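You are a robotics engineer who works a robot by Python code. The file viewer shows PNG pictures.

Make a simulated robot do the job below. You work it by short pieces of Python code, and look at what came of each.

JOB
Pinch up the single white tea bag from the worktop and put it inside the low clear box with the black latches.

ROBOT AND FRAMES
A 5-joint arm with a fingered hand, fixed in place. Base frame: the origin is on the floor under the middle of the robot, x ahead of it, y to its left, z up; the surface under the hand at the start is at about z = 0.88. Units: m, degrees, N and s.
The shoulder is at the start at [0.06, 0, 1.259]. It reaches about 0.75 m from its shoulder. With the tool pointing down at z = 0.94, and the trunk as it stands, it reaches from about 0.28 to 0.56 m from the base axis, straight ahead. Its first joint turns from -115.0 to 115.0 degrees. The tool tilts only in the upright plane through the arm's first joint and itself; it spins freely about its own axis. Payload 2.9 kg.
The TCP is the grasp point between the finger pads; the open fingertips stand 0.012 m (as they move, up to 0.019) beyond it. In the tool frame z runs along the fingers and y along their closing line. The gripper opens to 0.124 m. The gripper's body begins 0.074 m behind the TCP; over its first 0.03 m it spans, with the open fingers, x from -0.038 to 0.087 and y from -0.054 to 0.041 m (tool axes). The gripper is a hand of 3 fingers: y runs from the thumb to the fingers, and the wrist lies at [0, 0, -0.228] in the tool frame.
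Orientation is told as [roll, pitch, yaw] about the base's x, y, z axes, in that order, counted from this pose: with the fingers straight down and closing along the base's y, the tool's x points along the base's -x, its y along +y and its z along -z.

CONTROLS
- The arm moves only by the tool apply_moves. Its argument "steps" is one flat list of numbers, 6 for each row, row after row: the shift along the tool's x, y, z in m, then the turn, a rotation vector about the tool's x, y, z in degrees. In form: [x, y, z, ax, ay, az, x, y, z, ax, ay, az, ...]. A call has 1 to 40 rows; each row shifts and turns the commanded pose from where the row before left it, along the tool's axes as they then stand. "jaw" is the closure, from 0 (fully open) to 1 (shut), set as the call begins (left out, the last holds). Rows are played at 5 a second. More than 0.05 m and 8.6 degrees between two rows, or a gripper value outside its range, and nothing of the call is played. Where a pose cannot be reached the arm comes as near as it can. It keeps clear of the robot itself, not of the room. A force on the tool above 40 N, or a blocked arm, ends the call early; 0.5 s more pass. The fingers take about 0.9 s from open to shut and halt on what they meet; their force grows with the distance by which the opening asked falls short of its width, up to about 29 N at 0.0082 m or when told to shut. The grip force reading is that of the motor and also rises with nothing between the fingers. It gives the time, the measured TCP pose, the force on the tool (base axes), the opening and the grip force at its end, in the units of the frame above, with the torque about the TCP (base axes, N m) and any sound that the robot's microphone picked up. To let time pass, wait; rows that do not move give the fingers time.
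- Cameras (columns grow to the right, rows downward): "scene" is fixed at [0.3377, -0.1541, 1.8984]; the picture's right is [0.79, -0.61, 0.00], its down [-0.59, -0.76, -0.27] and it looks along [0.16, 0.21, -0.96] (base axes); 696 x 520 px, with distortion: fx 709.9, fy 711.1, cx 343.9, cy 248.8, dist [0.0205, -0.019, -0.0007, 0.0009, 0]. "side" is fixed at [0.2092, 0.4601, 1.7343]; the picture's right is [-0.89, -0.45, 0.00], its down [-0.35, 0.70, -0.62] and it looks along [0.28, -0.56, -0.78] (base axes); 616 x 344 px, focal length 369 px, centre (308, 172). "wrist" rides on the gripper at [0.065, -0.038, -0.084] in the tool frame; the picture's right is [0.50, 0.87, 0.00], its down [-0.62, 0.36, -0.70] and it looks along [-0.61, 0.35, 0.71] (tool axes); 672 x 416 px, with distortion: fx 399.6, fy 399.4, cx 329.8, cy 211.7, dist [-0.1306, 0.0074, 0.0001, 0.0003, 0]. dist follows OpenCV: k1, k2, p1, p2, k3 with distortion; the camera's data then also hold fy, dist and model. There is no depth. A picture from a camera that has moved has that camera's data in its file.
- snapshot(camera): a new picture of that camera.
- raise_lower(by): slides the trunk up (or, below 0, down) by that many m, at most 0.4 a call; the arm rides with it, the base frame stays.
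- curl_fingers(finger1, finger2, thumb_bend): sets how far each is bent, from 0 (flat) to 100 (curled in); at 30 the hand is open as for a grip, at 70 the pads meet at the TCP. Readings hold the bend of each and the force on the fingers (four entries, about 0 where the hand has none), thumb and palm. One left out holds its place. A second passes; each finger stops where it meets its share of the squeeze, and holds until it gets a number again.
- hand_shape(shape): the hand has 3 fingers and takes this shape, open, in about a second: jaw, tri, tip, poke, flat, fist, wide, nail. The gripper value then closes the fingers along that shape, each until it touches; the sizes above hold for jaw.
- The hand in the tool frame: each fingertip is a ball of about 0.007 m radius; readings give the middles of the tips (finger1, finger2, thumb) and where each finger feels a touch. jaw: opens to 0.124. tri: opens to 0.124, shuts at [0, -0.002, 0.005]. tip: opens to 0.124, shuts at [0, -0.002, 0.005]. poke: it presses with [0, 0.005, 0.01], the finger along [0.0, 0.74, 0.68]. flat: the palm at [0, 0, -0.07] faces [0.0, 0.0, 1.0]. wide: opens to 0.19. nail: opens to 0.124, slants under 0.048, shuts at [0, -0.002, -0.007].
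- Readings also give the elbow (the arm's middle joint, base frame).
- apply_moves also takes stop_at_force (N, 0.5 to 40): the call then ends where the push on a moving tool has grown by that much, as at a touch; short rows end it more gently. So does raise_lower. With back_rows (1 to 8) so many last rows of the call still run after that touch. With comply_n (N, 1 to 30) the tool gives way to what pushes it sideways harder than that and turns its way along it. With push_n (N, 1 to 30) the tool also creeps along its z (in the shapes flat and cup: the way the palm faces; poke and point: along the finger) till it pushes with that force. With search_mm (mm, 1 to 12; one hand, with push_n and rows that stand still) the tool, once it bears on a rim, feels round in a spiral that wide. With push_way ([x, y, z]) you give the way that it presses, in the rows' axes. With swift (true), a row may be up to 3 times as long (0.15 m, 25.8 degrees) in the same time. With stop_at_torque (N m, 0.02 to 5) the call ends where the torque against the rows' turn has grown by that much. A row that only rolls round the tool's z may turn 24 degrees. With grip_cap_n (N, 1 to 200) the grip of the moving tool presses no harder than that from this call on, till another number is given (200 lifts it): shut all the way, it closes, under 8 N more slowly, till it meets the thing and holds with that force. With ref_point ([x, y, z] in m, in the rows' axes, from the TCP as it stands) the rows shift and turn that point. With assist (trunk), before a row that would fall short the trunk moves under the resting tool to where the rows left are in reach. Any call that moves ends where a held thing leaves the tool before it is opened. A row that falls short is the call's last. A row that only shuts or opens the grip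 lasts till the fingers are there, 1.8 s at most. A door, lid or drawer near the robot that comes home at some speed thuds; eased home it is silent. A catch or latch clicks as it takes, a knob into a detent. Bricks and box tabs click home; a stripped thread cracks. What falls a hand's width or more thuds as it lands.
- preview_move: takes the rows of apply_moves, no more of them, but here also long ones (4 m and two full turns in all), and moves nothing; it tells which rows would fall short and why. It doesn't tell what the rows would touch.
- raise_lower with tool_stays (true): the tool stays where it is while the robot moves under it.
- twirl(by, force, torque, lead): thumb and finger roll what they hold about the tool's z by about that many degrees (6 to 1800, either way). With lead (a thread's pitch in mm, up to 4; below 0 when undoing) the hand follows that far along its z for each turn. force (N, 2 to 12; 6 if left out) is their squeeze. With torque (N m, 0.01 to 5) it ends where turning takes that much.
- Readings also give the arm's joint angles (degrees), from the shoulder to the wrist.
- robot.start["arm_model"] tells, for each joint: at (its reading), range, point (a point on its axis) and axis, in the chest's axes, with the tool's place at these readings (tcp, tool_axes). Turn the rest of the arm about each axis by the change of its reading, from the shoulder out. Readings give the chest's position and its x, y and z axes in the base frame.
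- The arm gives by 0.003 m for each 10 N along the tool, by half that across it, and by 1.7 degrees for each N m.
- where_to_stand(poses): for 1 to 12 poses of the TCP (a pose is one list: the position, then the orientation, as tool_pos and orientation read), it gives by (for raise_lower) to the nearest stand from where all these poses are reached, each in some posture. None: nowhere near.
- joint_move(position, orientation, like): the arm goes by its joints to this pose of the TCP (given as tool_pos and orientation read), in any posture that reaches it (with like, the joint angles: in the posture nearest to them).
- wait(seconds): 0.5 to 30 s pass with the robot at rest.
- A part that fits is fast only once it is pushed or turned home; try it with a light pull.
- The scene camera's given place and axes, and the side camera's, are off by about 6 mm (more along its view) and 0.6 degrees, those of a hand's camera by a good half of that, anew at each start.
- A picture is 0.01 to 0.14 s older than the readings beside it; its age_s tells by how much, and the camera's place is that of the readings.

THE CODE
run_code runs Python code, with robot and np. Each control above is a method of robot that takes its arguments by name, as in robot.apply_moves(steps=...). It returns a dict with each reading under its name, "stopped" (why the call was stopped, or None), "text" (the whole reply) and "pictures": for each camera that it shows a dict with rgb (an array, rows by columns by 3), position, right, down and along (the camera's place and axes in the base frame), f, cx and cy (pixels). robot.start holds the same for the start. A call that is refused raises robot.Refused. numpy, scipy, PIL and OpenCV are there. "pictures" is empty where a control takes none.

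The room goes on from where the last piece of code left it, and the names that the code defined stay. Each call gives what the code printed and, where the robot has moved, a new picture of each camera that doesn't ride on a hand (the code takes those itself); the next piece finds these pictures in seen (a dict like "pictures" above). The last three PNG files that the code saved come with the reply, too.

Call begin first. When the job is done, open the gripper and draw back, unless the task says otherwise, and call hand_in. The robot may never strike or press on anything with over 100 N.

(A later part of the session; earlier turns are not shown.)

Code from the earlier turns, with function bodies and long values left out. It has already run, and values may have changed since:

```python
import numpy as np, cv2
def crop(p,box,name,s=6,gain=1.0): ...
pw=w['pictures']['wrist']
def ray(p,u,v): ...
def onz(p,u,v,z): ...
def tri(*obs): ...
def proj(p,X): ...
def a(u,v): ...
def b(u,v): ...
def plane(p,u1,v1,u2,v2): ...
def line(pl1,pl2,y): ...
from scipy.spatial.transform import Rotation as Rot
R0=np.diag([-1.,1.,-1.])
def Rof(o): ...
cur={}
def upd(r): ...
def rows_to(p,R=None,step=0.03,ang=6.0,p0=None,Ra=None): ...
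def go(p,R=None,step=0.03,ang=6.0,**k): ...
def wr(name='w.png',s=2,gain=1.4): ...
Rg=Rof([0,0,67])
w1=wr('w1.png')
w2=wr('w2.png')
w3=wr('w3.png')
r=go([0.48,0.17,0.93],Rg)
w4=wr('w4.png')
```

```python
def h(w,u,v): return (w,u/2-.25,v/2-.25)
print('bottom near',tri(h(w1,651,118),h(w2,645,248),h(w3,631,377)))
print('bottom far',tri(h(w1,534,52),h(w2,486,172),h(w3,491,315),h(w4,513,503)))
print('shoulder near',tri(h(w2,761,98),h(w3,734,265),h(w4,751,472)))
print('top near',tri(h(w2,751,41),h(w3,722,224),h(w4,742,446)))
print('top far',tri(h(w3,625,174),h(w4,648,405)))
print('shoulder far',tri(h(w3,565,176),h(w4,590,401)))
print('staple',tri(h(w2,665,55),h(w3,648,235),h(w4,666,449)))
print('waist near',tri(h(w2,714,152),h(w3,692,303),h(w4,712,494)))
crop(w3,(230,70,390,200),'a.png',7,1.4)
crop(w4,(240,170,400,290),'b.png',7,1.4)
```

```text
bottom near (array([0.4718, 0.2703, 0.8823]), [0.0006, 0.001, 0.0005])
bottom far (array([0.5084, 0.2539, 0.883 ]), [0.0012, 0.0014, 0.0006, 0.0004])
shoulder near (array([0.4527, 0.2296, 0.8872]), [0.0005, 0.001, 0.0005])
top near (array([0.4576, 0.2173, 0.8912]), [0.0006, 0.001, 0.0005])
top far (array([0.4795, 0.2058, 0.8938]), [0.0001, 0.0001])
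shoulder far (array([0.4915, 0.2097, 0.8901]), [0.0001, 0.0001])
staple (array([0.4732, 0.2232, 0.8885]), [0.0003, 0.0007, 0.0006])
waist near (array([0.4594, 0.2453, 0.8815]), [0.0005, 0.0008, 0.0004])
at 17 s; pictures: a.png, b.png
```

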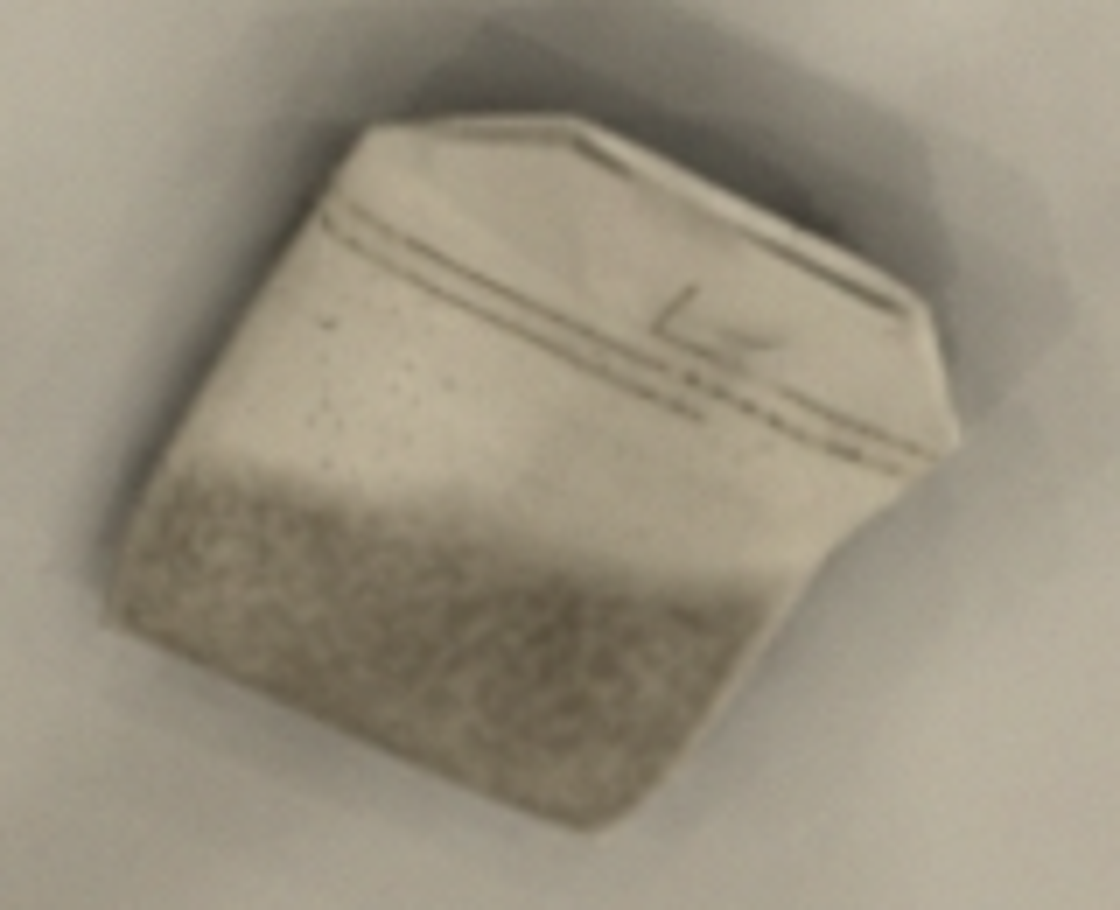

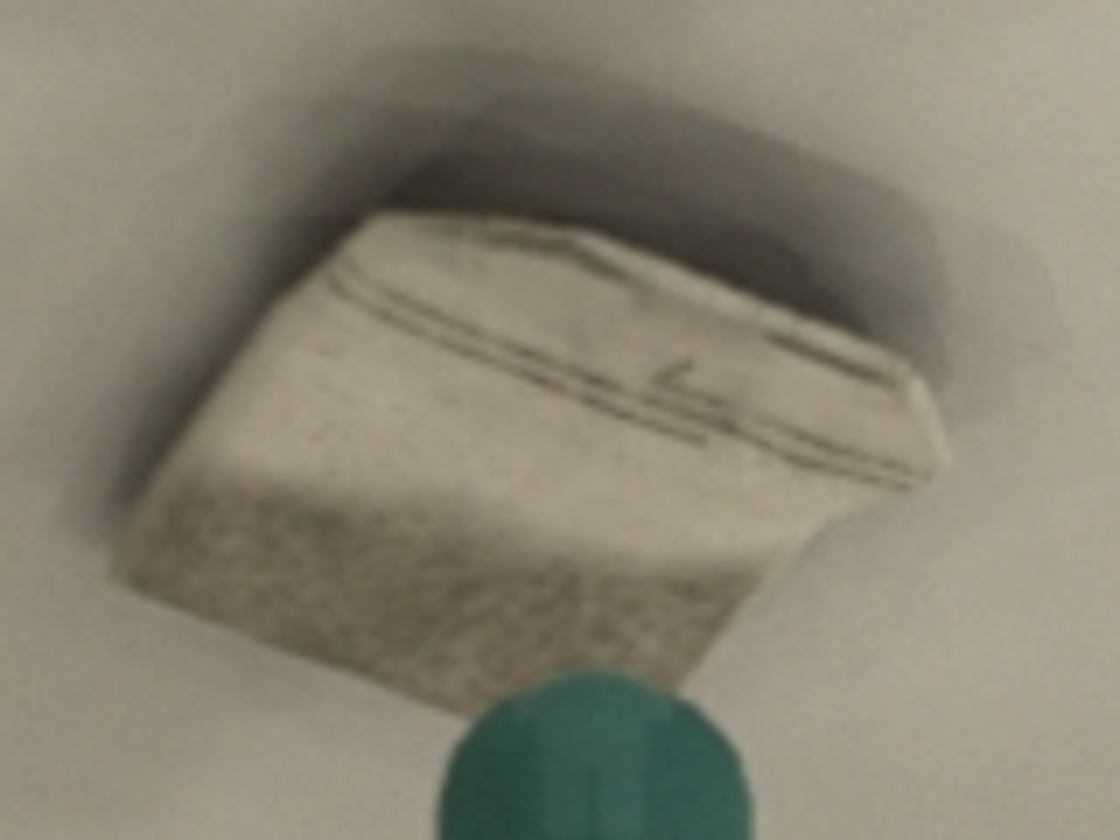

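```python
Rg=Rof([0,0,37])
r=go([0.48,0.171,0.95],Rof([0,0,67]))
r=go([0.482,0.2425,0.95],Rg,step=0.02,ang=5)
r=go([0.482,0.2425,0.912],Rg,step=0.01);print(r['text'])
w5=wr('w5.png')
```

```text
clock: 20.4
tool_pos: [0.4817, 0.2421, 0.9114]
orientation: [-0.1, 0.1, 36.9]
contact_force: [0.2, -0.5, 0.7]
torque: [-0.02, 0.0, -0.02]
finger_gap: 0.0851
grasp_force: 0.0
shape: tip
bend: [42.0, 42.0, 43.0]
finger forces: [0.1, 0.0, 0.1, 0.1, 0.0, 0.0]
fingertips: [[0.0431, 0.0249, 0.0052], [-0.0436, 0.0251, 0.0054], [-0.0002, -0.0501, 0.0044]]
joint angles: [-29.8, 66.6, 0.0, 59.6, 0.0, 53.9, -97.2]
elbow: [0.3033, 0.1384, 1.2455]
joints allow a turn about the tool's z of: [0.0, 0.0]
trunk travel left (down, up): [-0.7, 0.29]
chest position: [-0.0002, 0.0021, 1.1609]
chest axes: [[1.0, 0.0, -0.001], [0.0, 1.0, -0.0022], [0.001, 0.0022, 1.0]]
at 20 s; pictures: scene, side, w5.png
```

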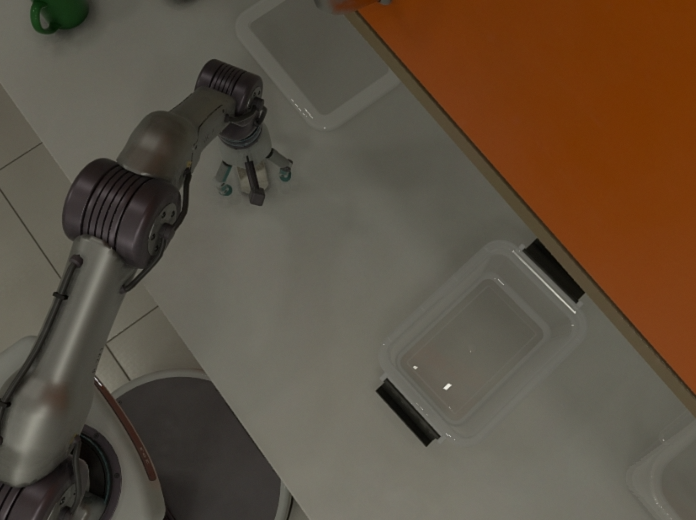

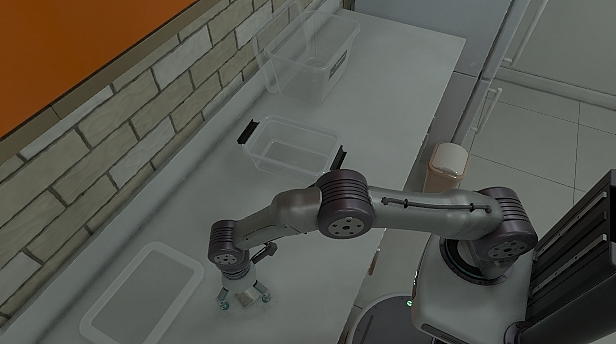

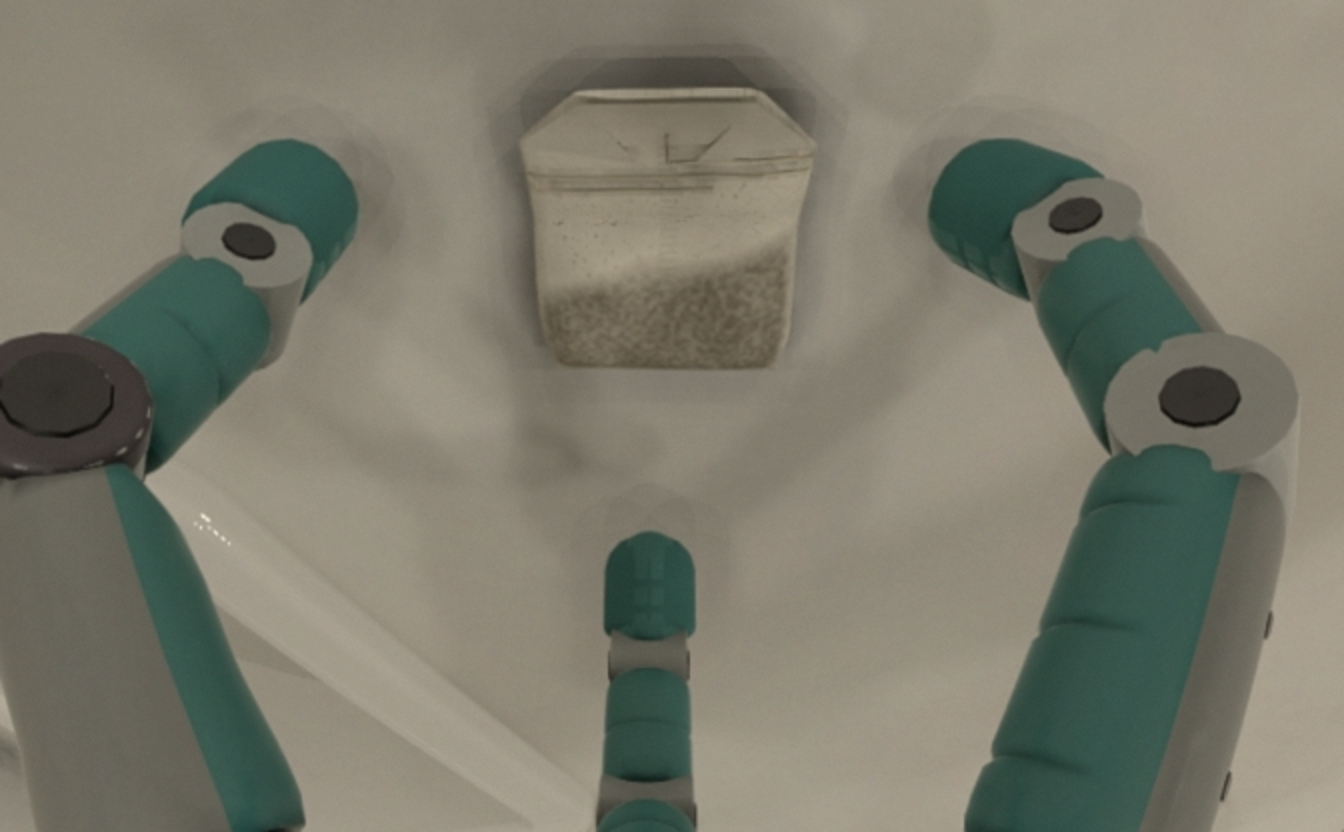

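```python
pt=cur['p']+0.003*w5['right'];print(pt)
r=go(pt,Rg)
r=go([pt[0],pt[1],0.882],Rg,step=0.002,stop_at_force=2.5);print(r['text'])
w6=wr('w6.png')
```

```text
[0.4789 0.2433 0.9114]
clock: 24.0
tool_pos: [0.4792, 0.2436, 0.8925]
orientation: [-0.1, 0.2, 37.1]
contact_force: [0.0, -0.9, -0.1]
torque: [0.0, -0.03, 0.0]
finger_gap: 0.0868
grasp_force: 0.0
shape: tip
bend: [42.0, 42.0, 42.0]
finger forces: [0.1, 0.0, 0.1, 0.1, 0.0, 0.1]
fingertips: [[0.0431, 0.0249, 0.0052], [-0.0436, 0.0251, 0.0054], [-0.0002, -0.0501, 0.0044]]
joint angles: [-30.0, 69.0, 0.0, 59.4, 0.0, 51.7, -97.0]
elbow: [0.3085, 0.1429, 1.2382]
joints allow a turn about the tool's z of: [270.0, -70.0]
trunk travel left (down, up): [-0.703, 0.287]
chest position: [-0.0002, 0.0022, 1.1609]
chest axes: [[1.0, 0.0, -0.001], [0.0, 1.0, -0.0022], [0.001, 0.0022, 1.0]]
stopped in row 12: the force on the tool changed by as much as was asked; the commanded pose now lies on the row's line, as far along as the tool got
at 24 s; pictures: scene, side, w6.png
```

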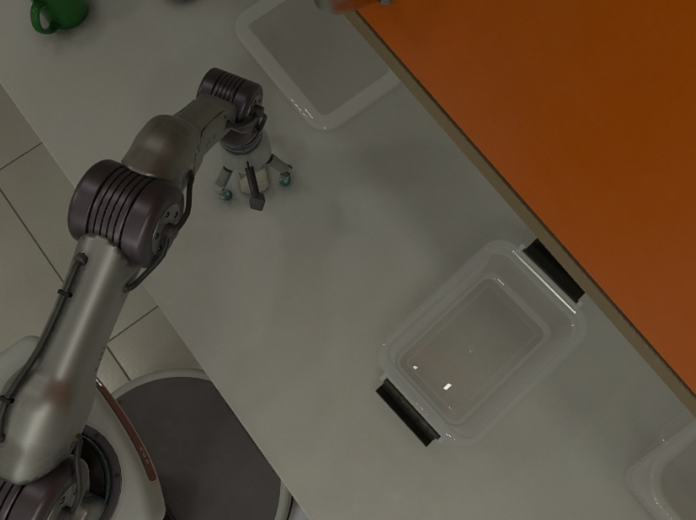

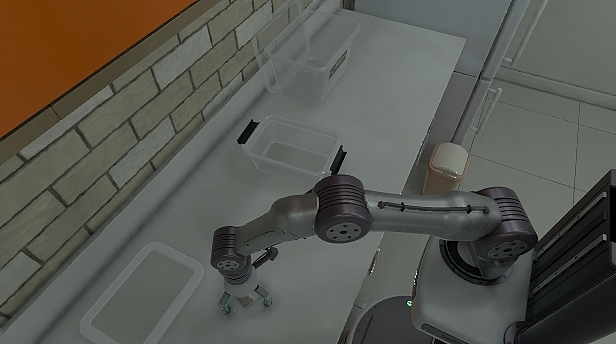

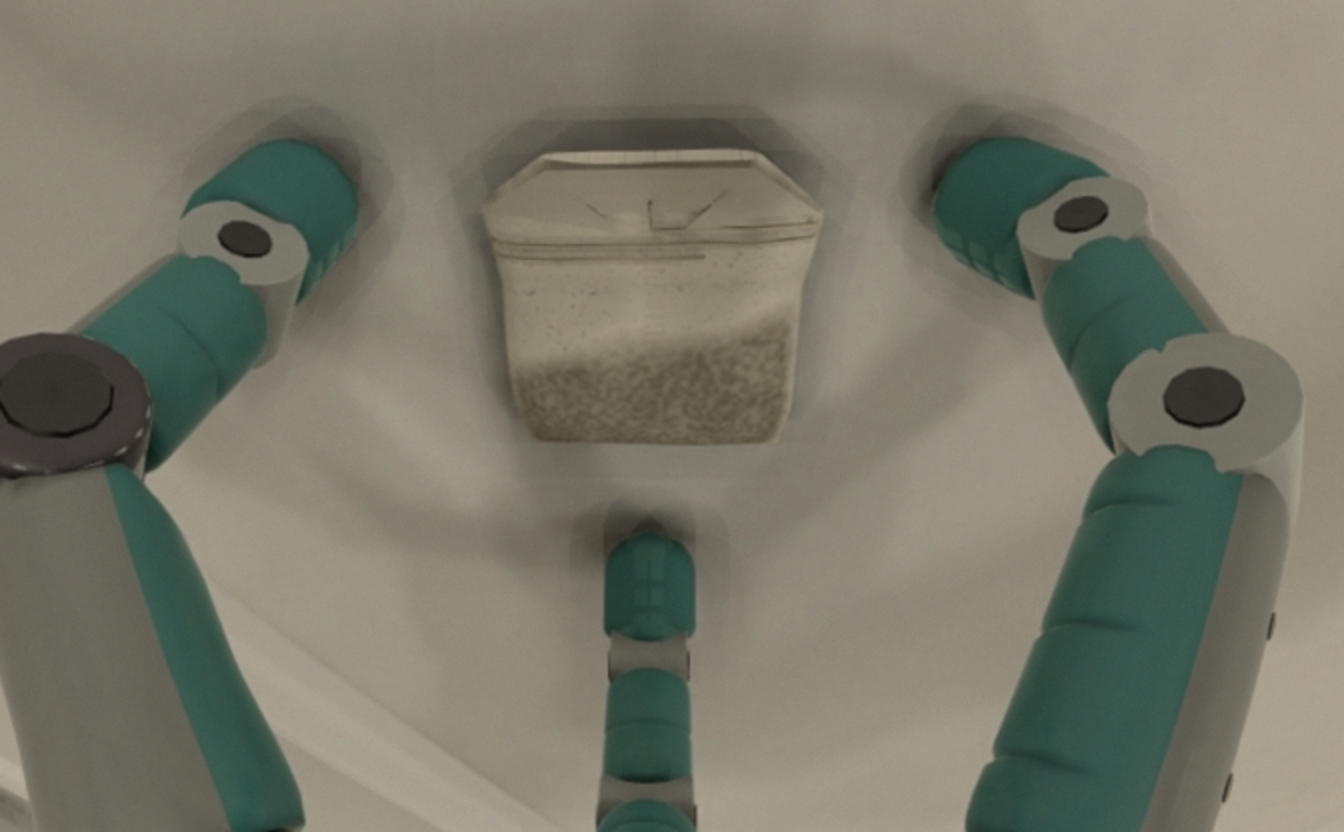

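```python
r=upd(robot.apply_moves(steps=[0]*18,jaw=1.0,grip_cap_n=4));print(r['text'])
w7=wr('w7.png')
```

```text
clock: 26.7
tool_pos: [0.4798, 0.2443, 0.893]
orientation: [-0.1, 0.2, 36.9]
contact_force: [-0.8, 0.0, 2.8]
mean force: [-0.22, -0.19, 0.24]
torque: [0.0, 0.04, -0.02]
finger_gap: 0.0204
grasp_force: 0.1
shape: tip
bend: [63.0, 62.0, 63.0]
finger forces: [2.0, 0.0, 0.0, 0.1, 0.1, 0.1]
fingertips: [[0.0155, 0.0083, 0.0065], [-0.0169, 0.0088, 0.0052], [0.0003, -0.0184, 0.0048]]
touch: [[0.0148, 0.0094, 0.0133], -, -]
joint angles: [-30.0, 68.9, 0.0, 59.4, 0.0, 51.8, -97.0]
elbow: [0.3085, 0.1433, 1.2372]
joints allow a turn about the tool's z of: [270.0, -70.0]
trunk travel left (down, up): [-0.703, 0.287]
chest position: [-0.0006, 0.002, 1.1609]
chest axes: [[1.0, 0.0, -0.0007], [0.0, 1.0, -0.002], [0.0007, 0.002, 1.0]]
at 27 s; pictures: scene, side, w7.png
```

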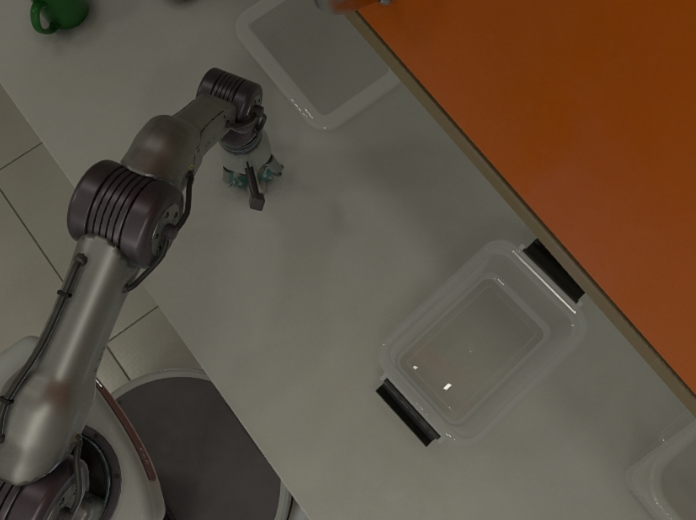

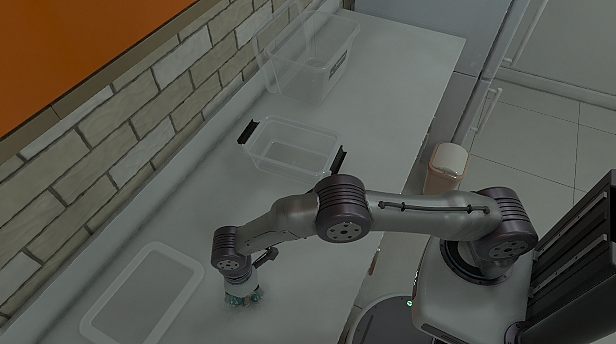

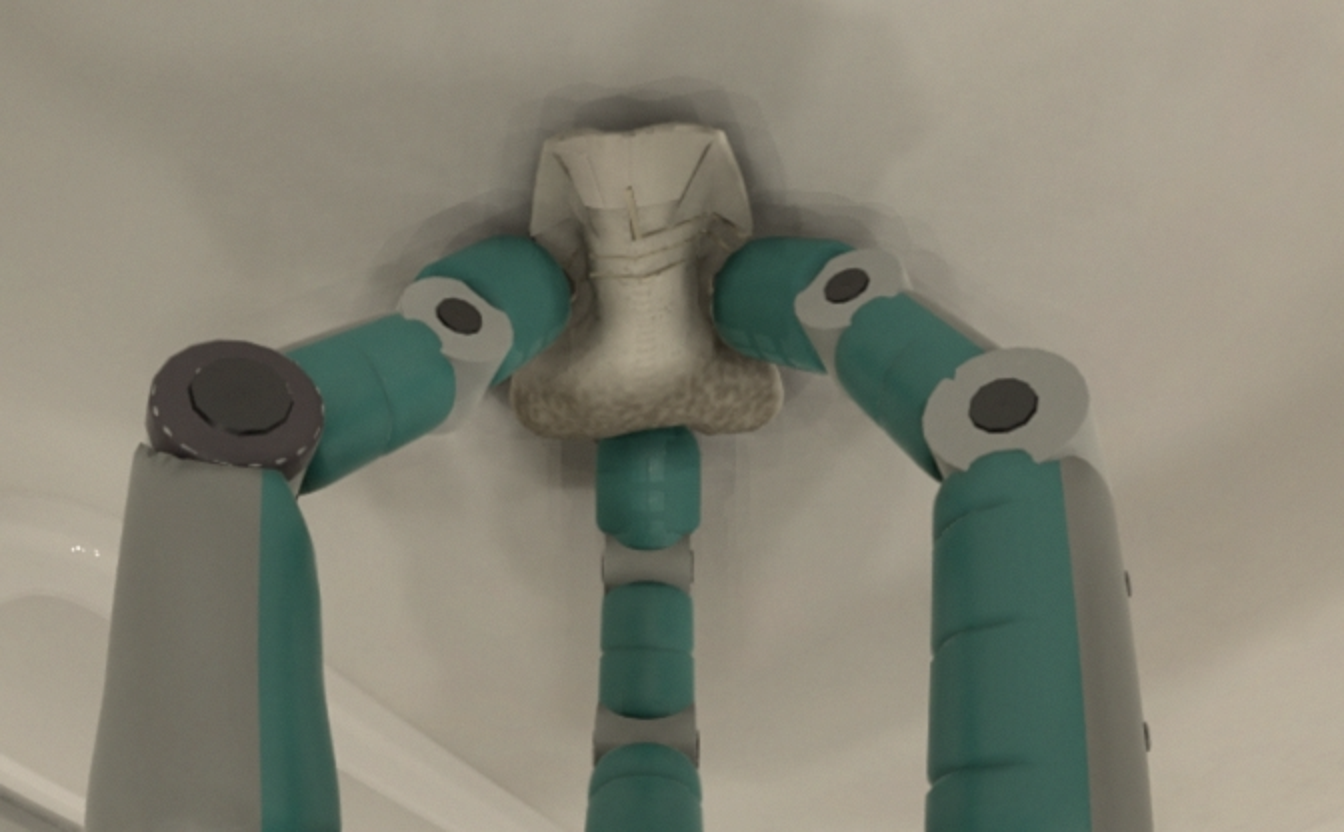

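```python
r=upd(robot.apply_moves(steps=[0]*30));print(r['text'])
w8=wr('w8.png')
```

```text
clock: 28.5
tool_pos: [0.4808, 0.2441, 0.8945]
orientation: [-0.1, 0.1, 36.9]
contact_force: [-0.2, 1.4, 3.9]
mean force: [-0.05, 1.59, 4.29]
torque: [0.0, 0.03, -0.01]
finger_gap: 0.0
grasp_force: 3.6
shape: tip
bend: [68.0, 68.0, 70.0]
finger forces: [3.2, 0.0, 0.1, 0.0, 0.0, 0.0]
fingertips: [[0.0074, 0.0036, 0.006], [-0.0078, 0.0036, 0.006], [-0.0009, -0.0087, 0.0067]]
touch: [[0.007, 0.0039, 0.014], -, -]
joint angles: [-30.0, 68.8, 0.0, 59.5, 0.0, 51.7, -97.0]
elbow: [0.3091, 0.1441, 1.2346]
joints allow a turn about the tool's z of: [270.0, -70.0]
trunk travel left (down, up): [-0.703, 0.287]
chest position: [-0.0007, 0.0022, 1.1609]
chest axes: [[1.0, 0.0, -0.0006], [0.0, 1.0, -0.0022], [0.0006, 0.0022, 1.0]]
at 29 s; pictures: scene, side, w8.png
```

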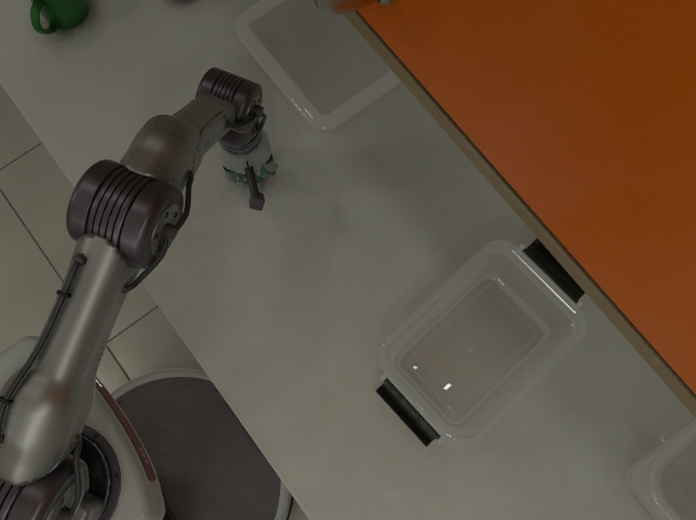

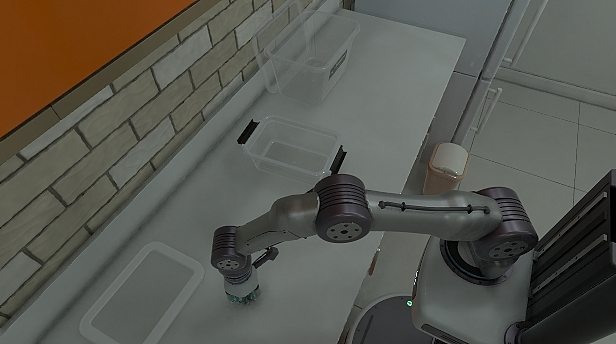

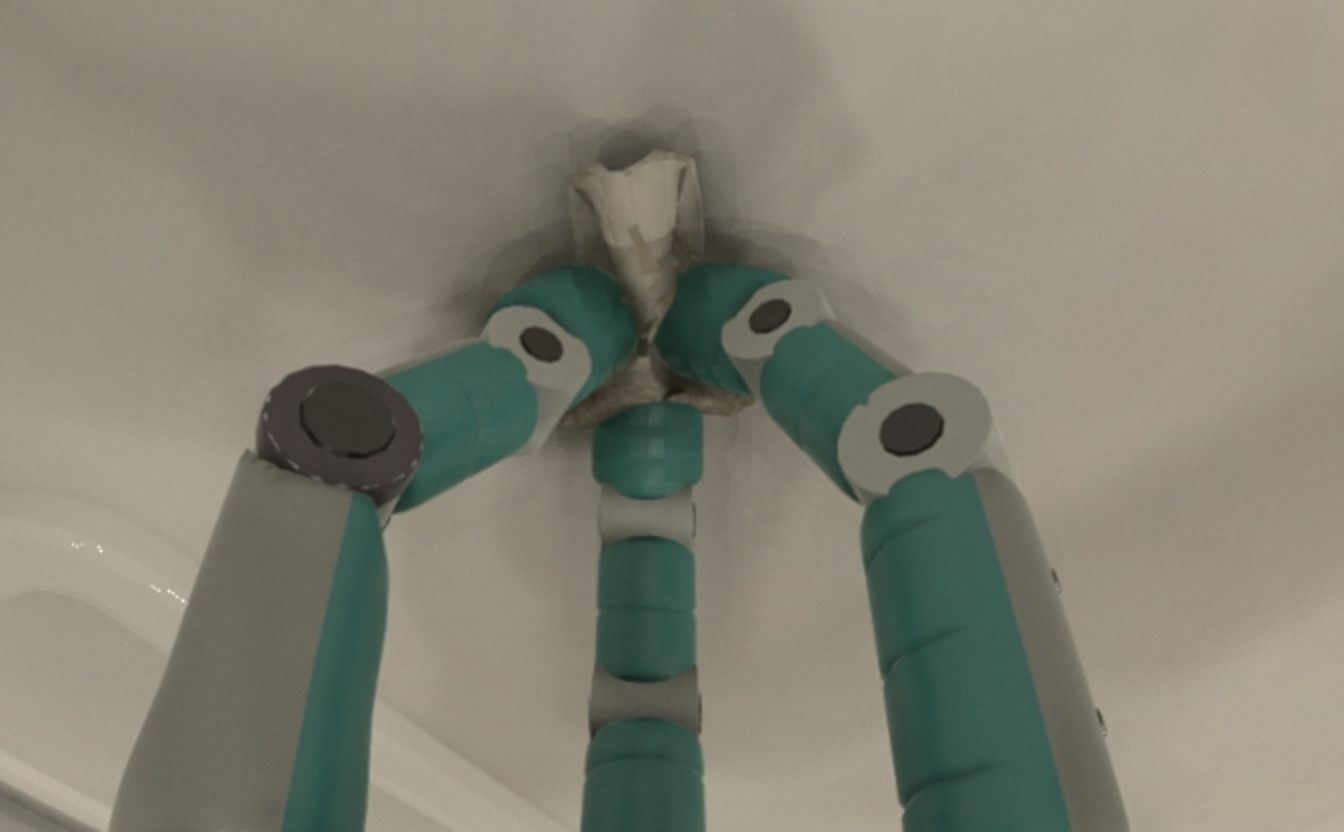

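```python
r=upd(robot.apply_moves(steps=[0,0,-0.003,0,0,0]*4+[0,0,-0.006,0,0,0]*4));print(r['text'])
w9=wr('w9.png')
crop(robot.snapshot(camera='side')['pictures']['side'],(200,240,300,330),'b.png',9,1.6)
```

```text
clock: 30.5
tool_pos: [0.4799, 0.2432, 0.9278]
orientation: [-0.1, 0.1, 36.9]
contact_force: [-0.5, -0.3, 0.2]
torque: [0.01, 0.0, -0.01]
finger_gap: 0.0
grasp_force: 3.4
shape: tip
bend: [68.0, 68.0, 70.0]
finger forces: [0.1, 0.0, 0.0, 0.1, 0.0, 0.1]
fingertips: [[0.0069, 0.0043, 0.0069], [-0.0078, 0.0036, 0.006], [-0.0009, -0.0087, 0.0067]]
joint angles: [-30.0, 64.4, 0.0, 60.4, 0.0, 55.1, -97.0]
elbow: [0.3037, 0.1364, 1.2573]
joints allow a turn about the tool's z of: [260.0, -70.0]
trunk travel left (down, up): [-0.703, 0.287]
chest position: [-0.0003, 0.0021, 1.1609]
chest axes: [[1.0, 0.0, -0.001], [0.0, 1.0, -0.0021], [0.001, 0.0021, 1.0]]
at 31 s; pictures: scene, side, w9.png, b.png
```

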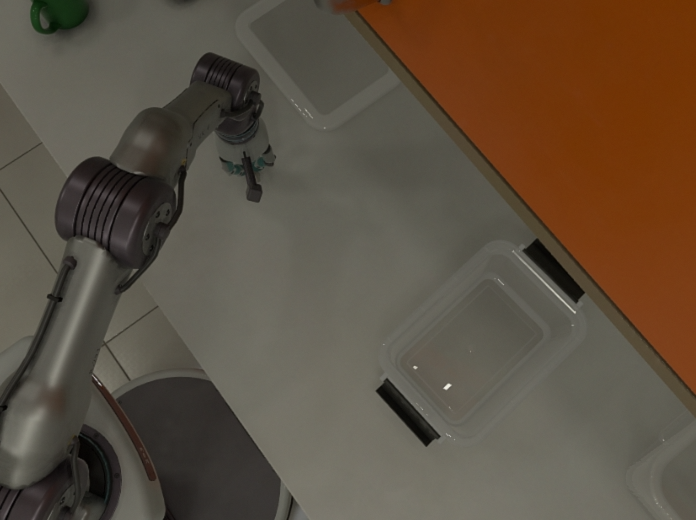

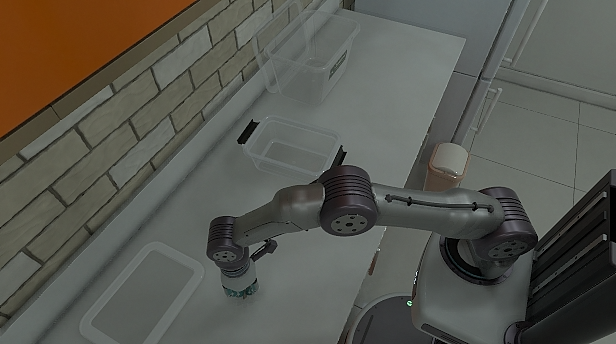

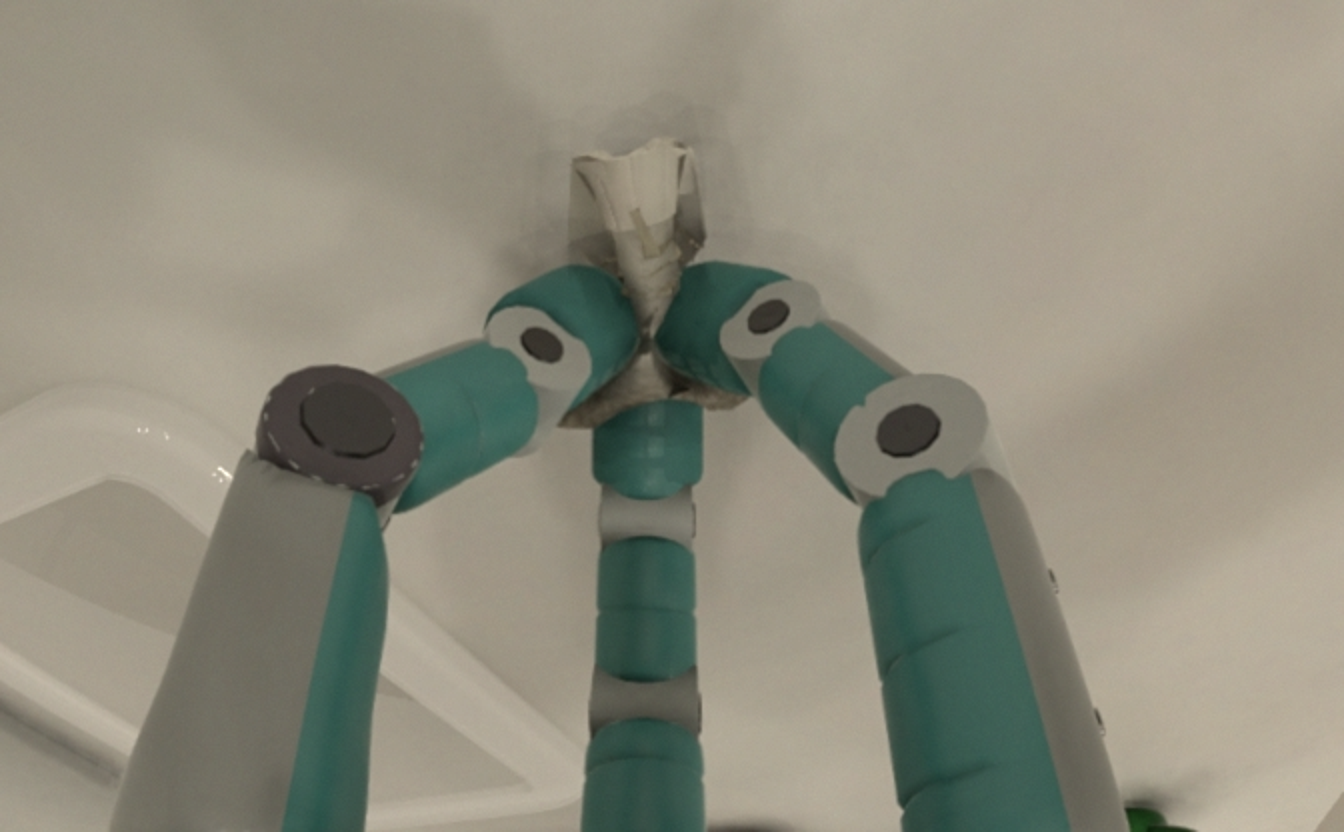

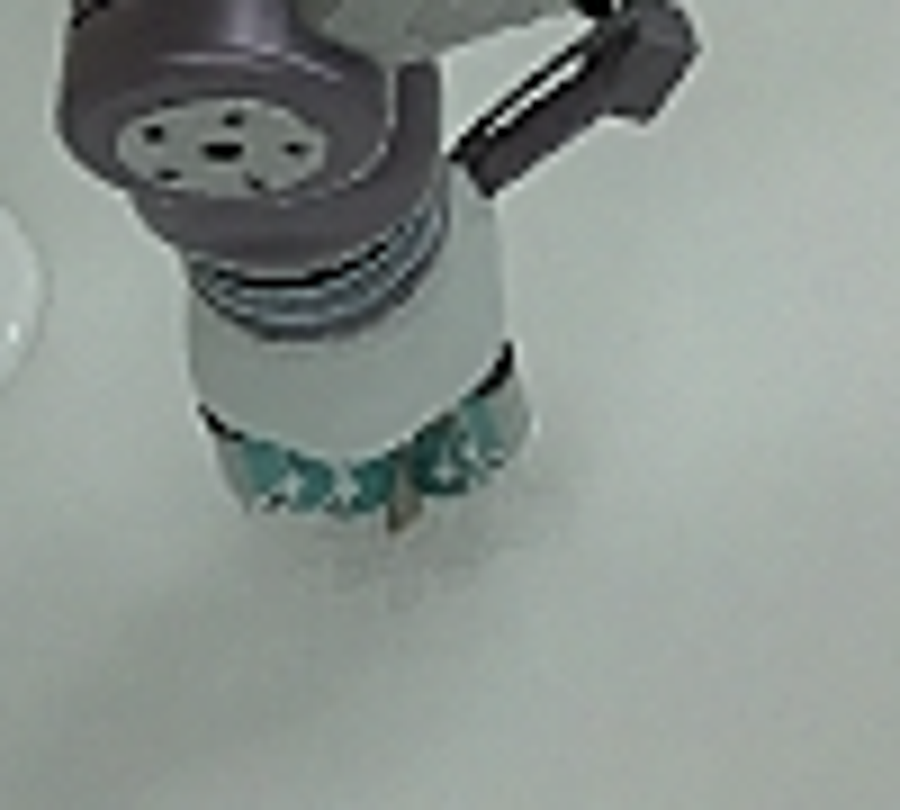

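```python
print('box centre by wrist',onz(pw,230,170,0.883))
def Rt(p,yaw,tilt):
    d=np.array([p[0]-0.06,p[1],0]);d/=np.linalg.norm(d)
    ax=np.cross([0,0,-1.],d)
    return Rot.from_rotvec(ax*np.radians(tilt)).as_matrix()@Rof([0,0,yaw])
r=go([0.475,0.24,1.025],Rg,step=0.015)
pm=[0.50,0.02,1.025];pb=[0.555,-0.163,1.025]
r=go(pm,Rof([0,0,5]),step=0.02,ang=4);print(r['tool_pos'],r['stopped'])
rows=rows_to(pb,Rt(pb,-24,7),step=0.015,ang=3)
print(robot.preview_move(steps=rows)['text'])
w10=wr('w10.png')
```

```text
box centre by wrist [ 0.5794 -0.1669  0.883 ]
[0.4997, 0.0203, 1.0259] None
every row is in reach
fingertips at the last pose, as now bent (base frame): [[0.551, -0.157, 1.016], [0.564, -0.163, 1.019], [0.552, -0.172, 1.018]]
at 35 s; pictures: scene, side, w10.png
```

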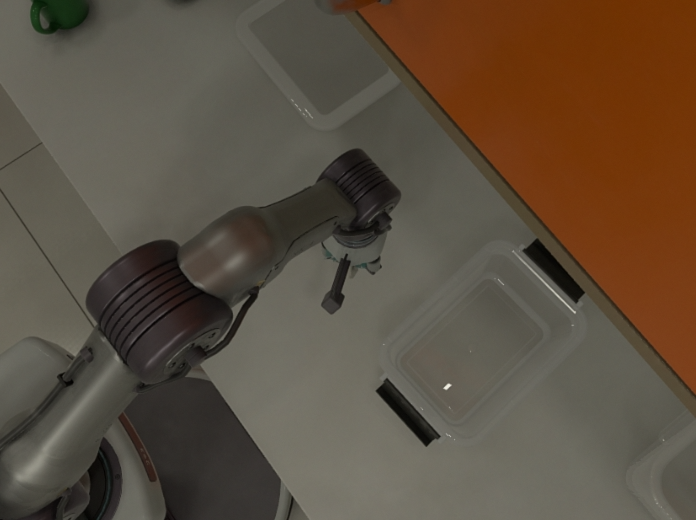

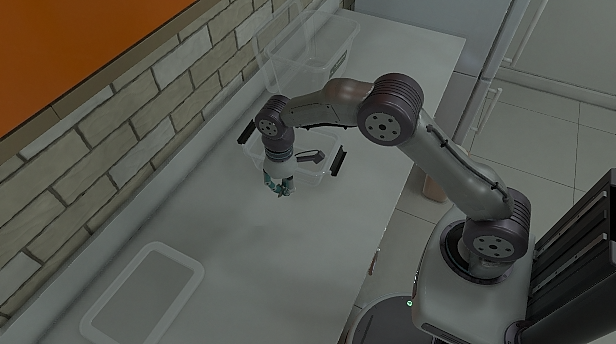

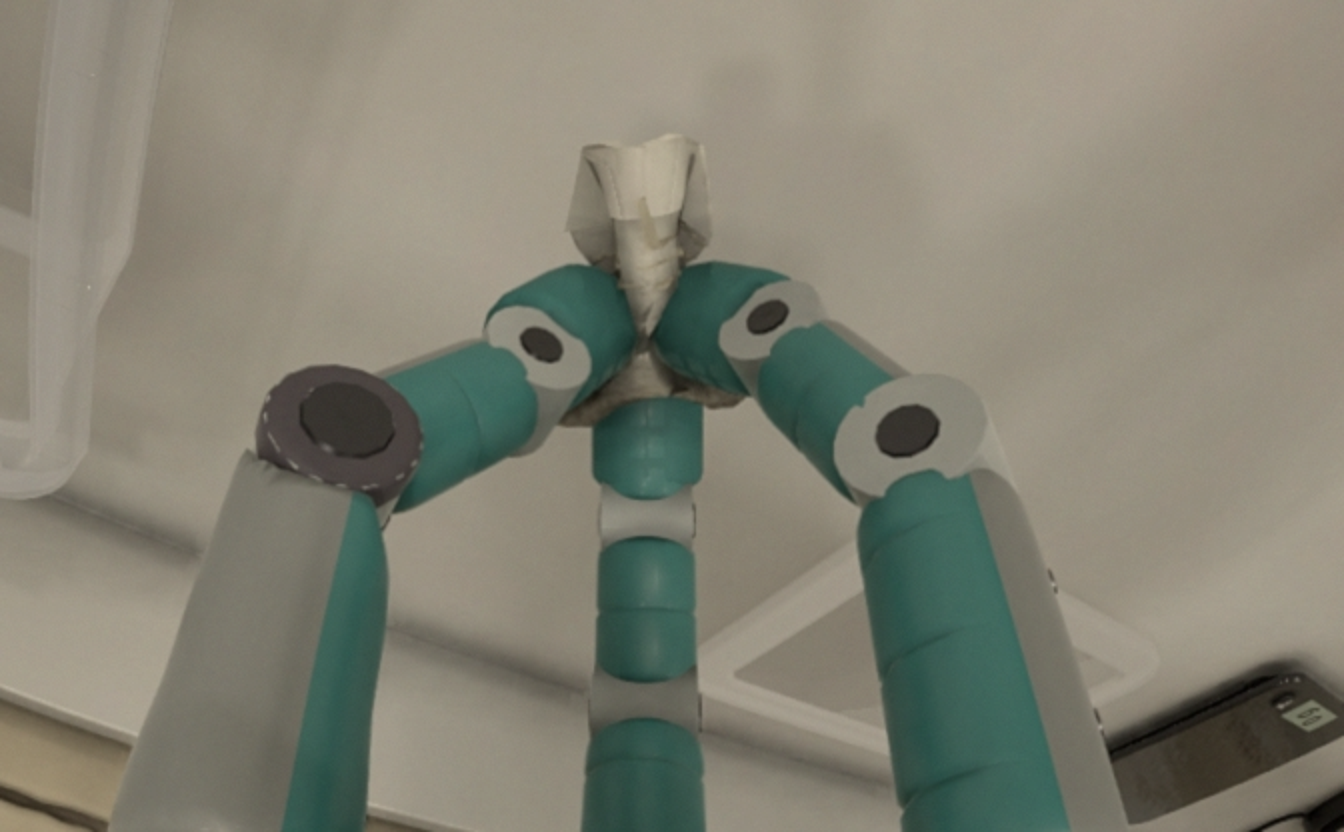

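```python
pb=[0.56,-0.167,1.025];Rb=Rt(pb,-24,8)
r=go(pb,Rb,step=0.015,ang=3);print(r['text'])
w11=wr('w11.png')
print(robot.preview_move(steps=rows_to([0.56,-0.167,0.90],Rb,step=0.01))['text'])
```

```text
clock: 39.0
tool_pos: [0.5605, -0.1684, 1.0246]
orientation: [0.7, -7.9, -24.2]
contact_force: [0.1, 1.2, 0.2]
torque: [0.02, 0.01, -0.02]
finger_gap: 0.0
grasp_force: 3.8
shape: tip
bend: [68.0, 68.0, 70.0]
finger forces: [0.0, 0.1, 0.1, 0.1, 0.0, 0.1]
fingertips: [[0.0069, 0.0043, 0.0069], [-0.0078, 0.0036, 0.006], [-0.0009, -0.0087, 0.0067]]
joint angles: [18.6, 59.0, 0.0, 47.9, 0.0, 65.1, -84.5]
elbow: [0.3123, -0.0867, 1.2868]
joints allow a turn about the tool's z of: [250.0, -80.0]
trunk travel left (down, up): [-0.703, 0.287]
chest position: [0.0006, -0.0004, 1.1618]
chest axes: [[1.0, 0.0, -0.0012], [0.0, 1.0, -0.0004], [0.0012, 0.0004, 1.0]]
every row is in reach
fingertips at the last pose, as now bent (base frame): [[0.556, -0.158, 0.891], [0.569, -0.164, 0.894], [0.557, -0.173, 0.893]]
at 39 s; pictures: scene, side, w11.png
```

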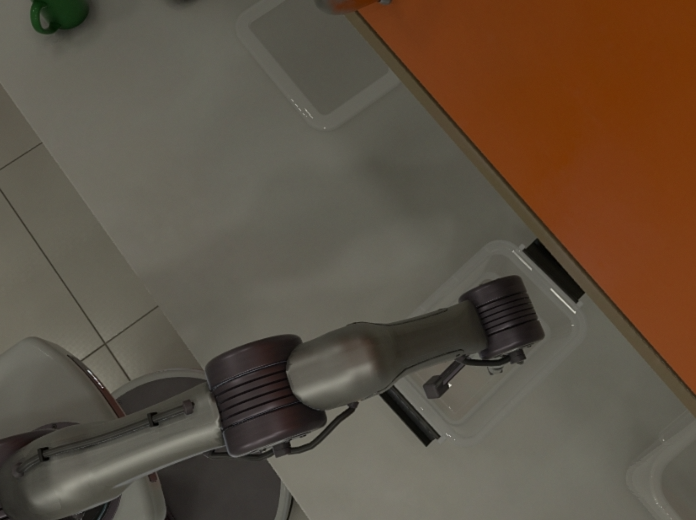

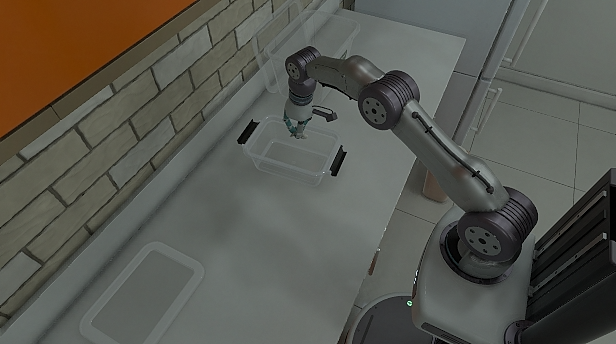

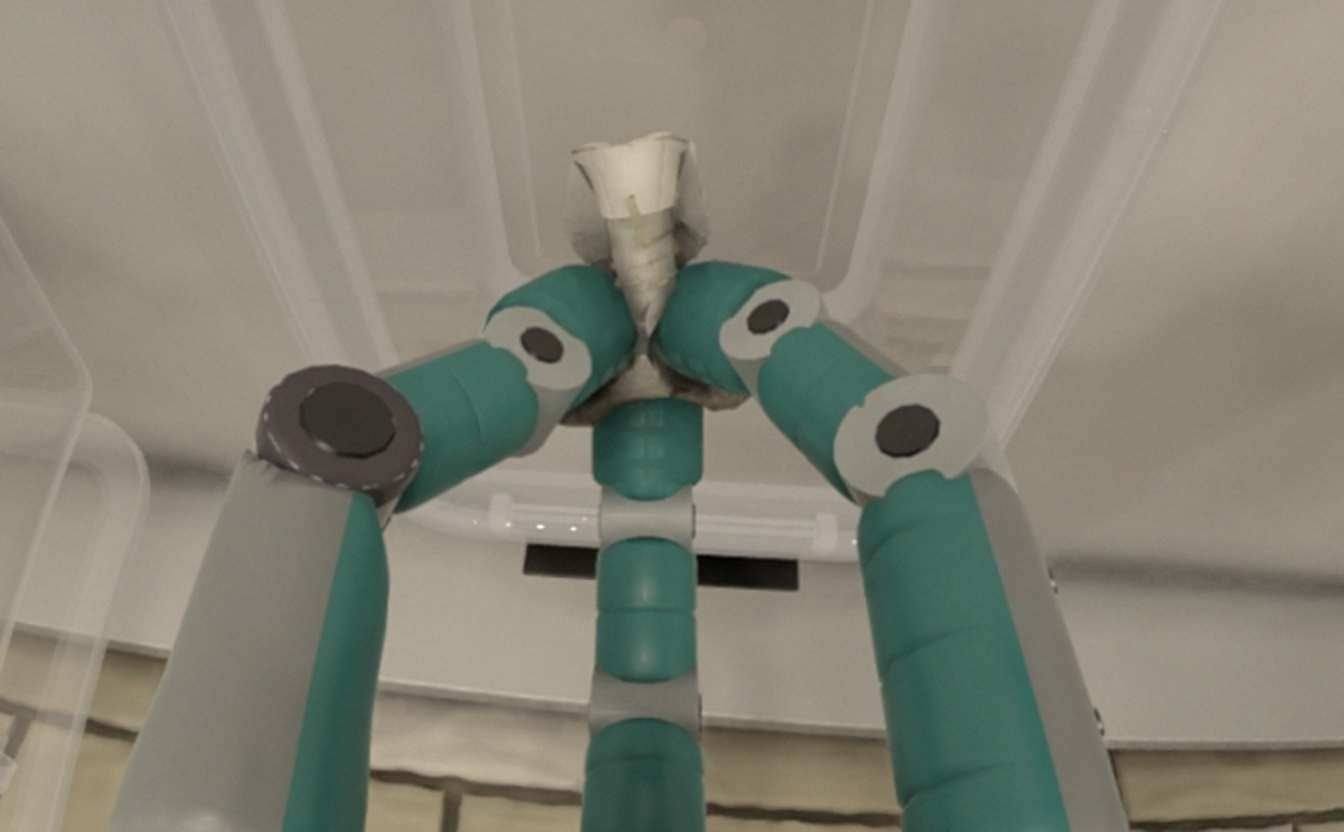

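```python
print('dimple',tri((pw,230,170),h(w11,686,37)), onz(*h(w11,686,37),0.883))
print('latch',tri((pw,153.5,282.5),h(w11,523,574)),tri((pw,226,301.5),h(w11,798,589)))
pb=[0.575,-0.166,0.95];Rb=Rt(pb,-24,9)
rows=rows_to(pb,Rb,step=0.01,ang=3)
print(robot.preview_move(steps=rows+rows_to([0.575,-0.166,0.90],Rb,step=0.01,p0=np.array(pb),Ra=Rb))['text'])
r=go(pb,Rb,step=0.01,ang=3,stop_at_force=4);print(r['text'])
w12=wr('w12.png')
print('camera',w12['position'])
crop(robot.snapshot(camera='side')['pictures']['side'],(220,70,380,210),'b.png',6,1.6)
```

```text
dimple (array([ 0.575 , -0.1672,  0.888 ]), [0.0003, 0.0003]) [ 0.5773 -0.1669  0.883 ]
latch (array([ 0.7288, -0.2018,  0.9716]), [0.0002, 0.0002]) (array([ 0.7253, -0.105 ,  0.9686]), [0.0006, 0.0006])
every row is in reach
fingertips at the last pose, as now bent (base frame): [[0.57, -0.158, 0.891], [0.584, -0.164, 0.894], [0.571, -0.172, 0.892]]
clock: 42.8
tool_pos: [0.5766, -0.1645, 0.9494]
orientation: [0.9, -8.8, -24.0]
contact_force: [0.1, -0.2, 0.3]
torque: [0.01, 0.02, 0.0]
finger_gap: 0.0
grasp_force: 4.2
shape: tip
bend: [68.0, 68.0, 70.0]
finger forces: [0.0, 0.0, 0.0, 0.0, 0.1, 0.0]
fingertips: [[0.007, 0.004, 0.0072], [-0.007, 0.0031, 0.0059], [-0.0009, -0.0087, 0.0067]]
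joint angles: [17.7, 68.4, 0.0, 46.3, 0.0, 56.3, -83.8]
elbow: [0.3341, -0.0882, 1.2388]
joints allow a turn about the tool's z of: [250.0, -80.0]
trunk travel left (down, up): [-0.703, 0.287]
chest position: [0.0007, -0.0004, 1.1618]
chest axes: [[1.0, 0.0, -0.0013], [0.0, 1.0, -0.0004], [0.0013, 0.0004, 1.0]]
camera [ 0.4904 -0.1697  1.0231]
at 43 s; pictures: scene, side, w12.png, b.png
```

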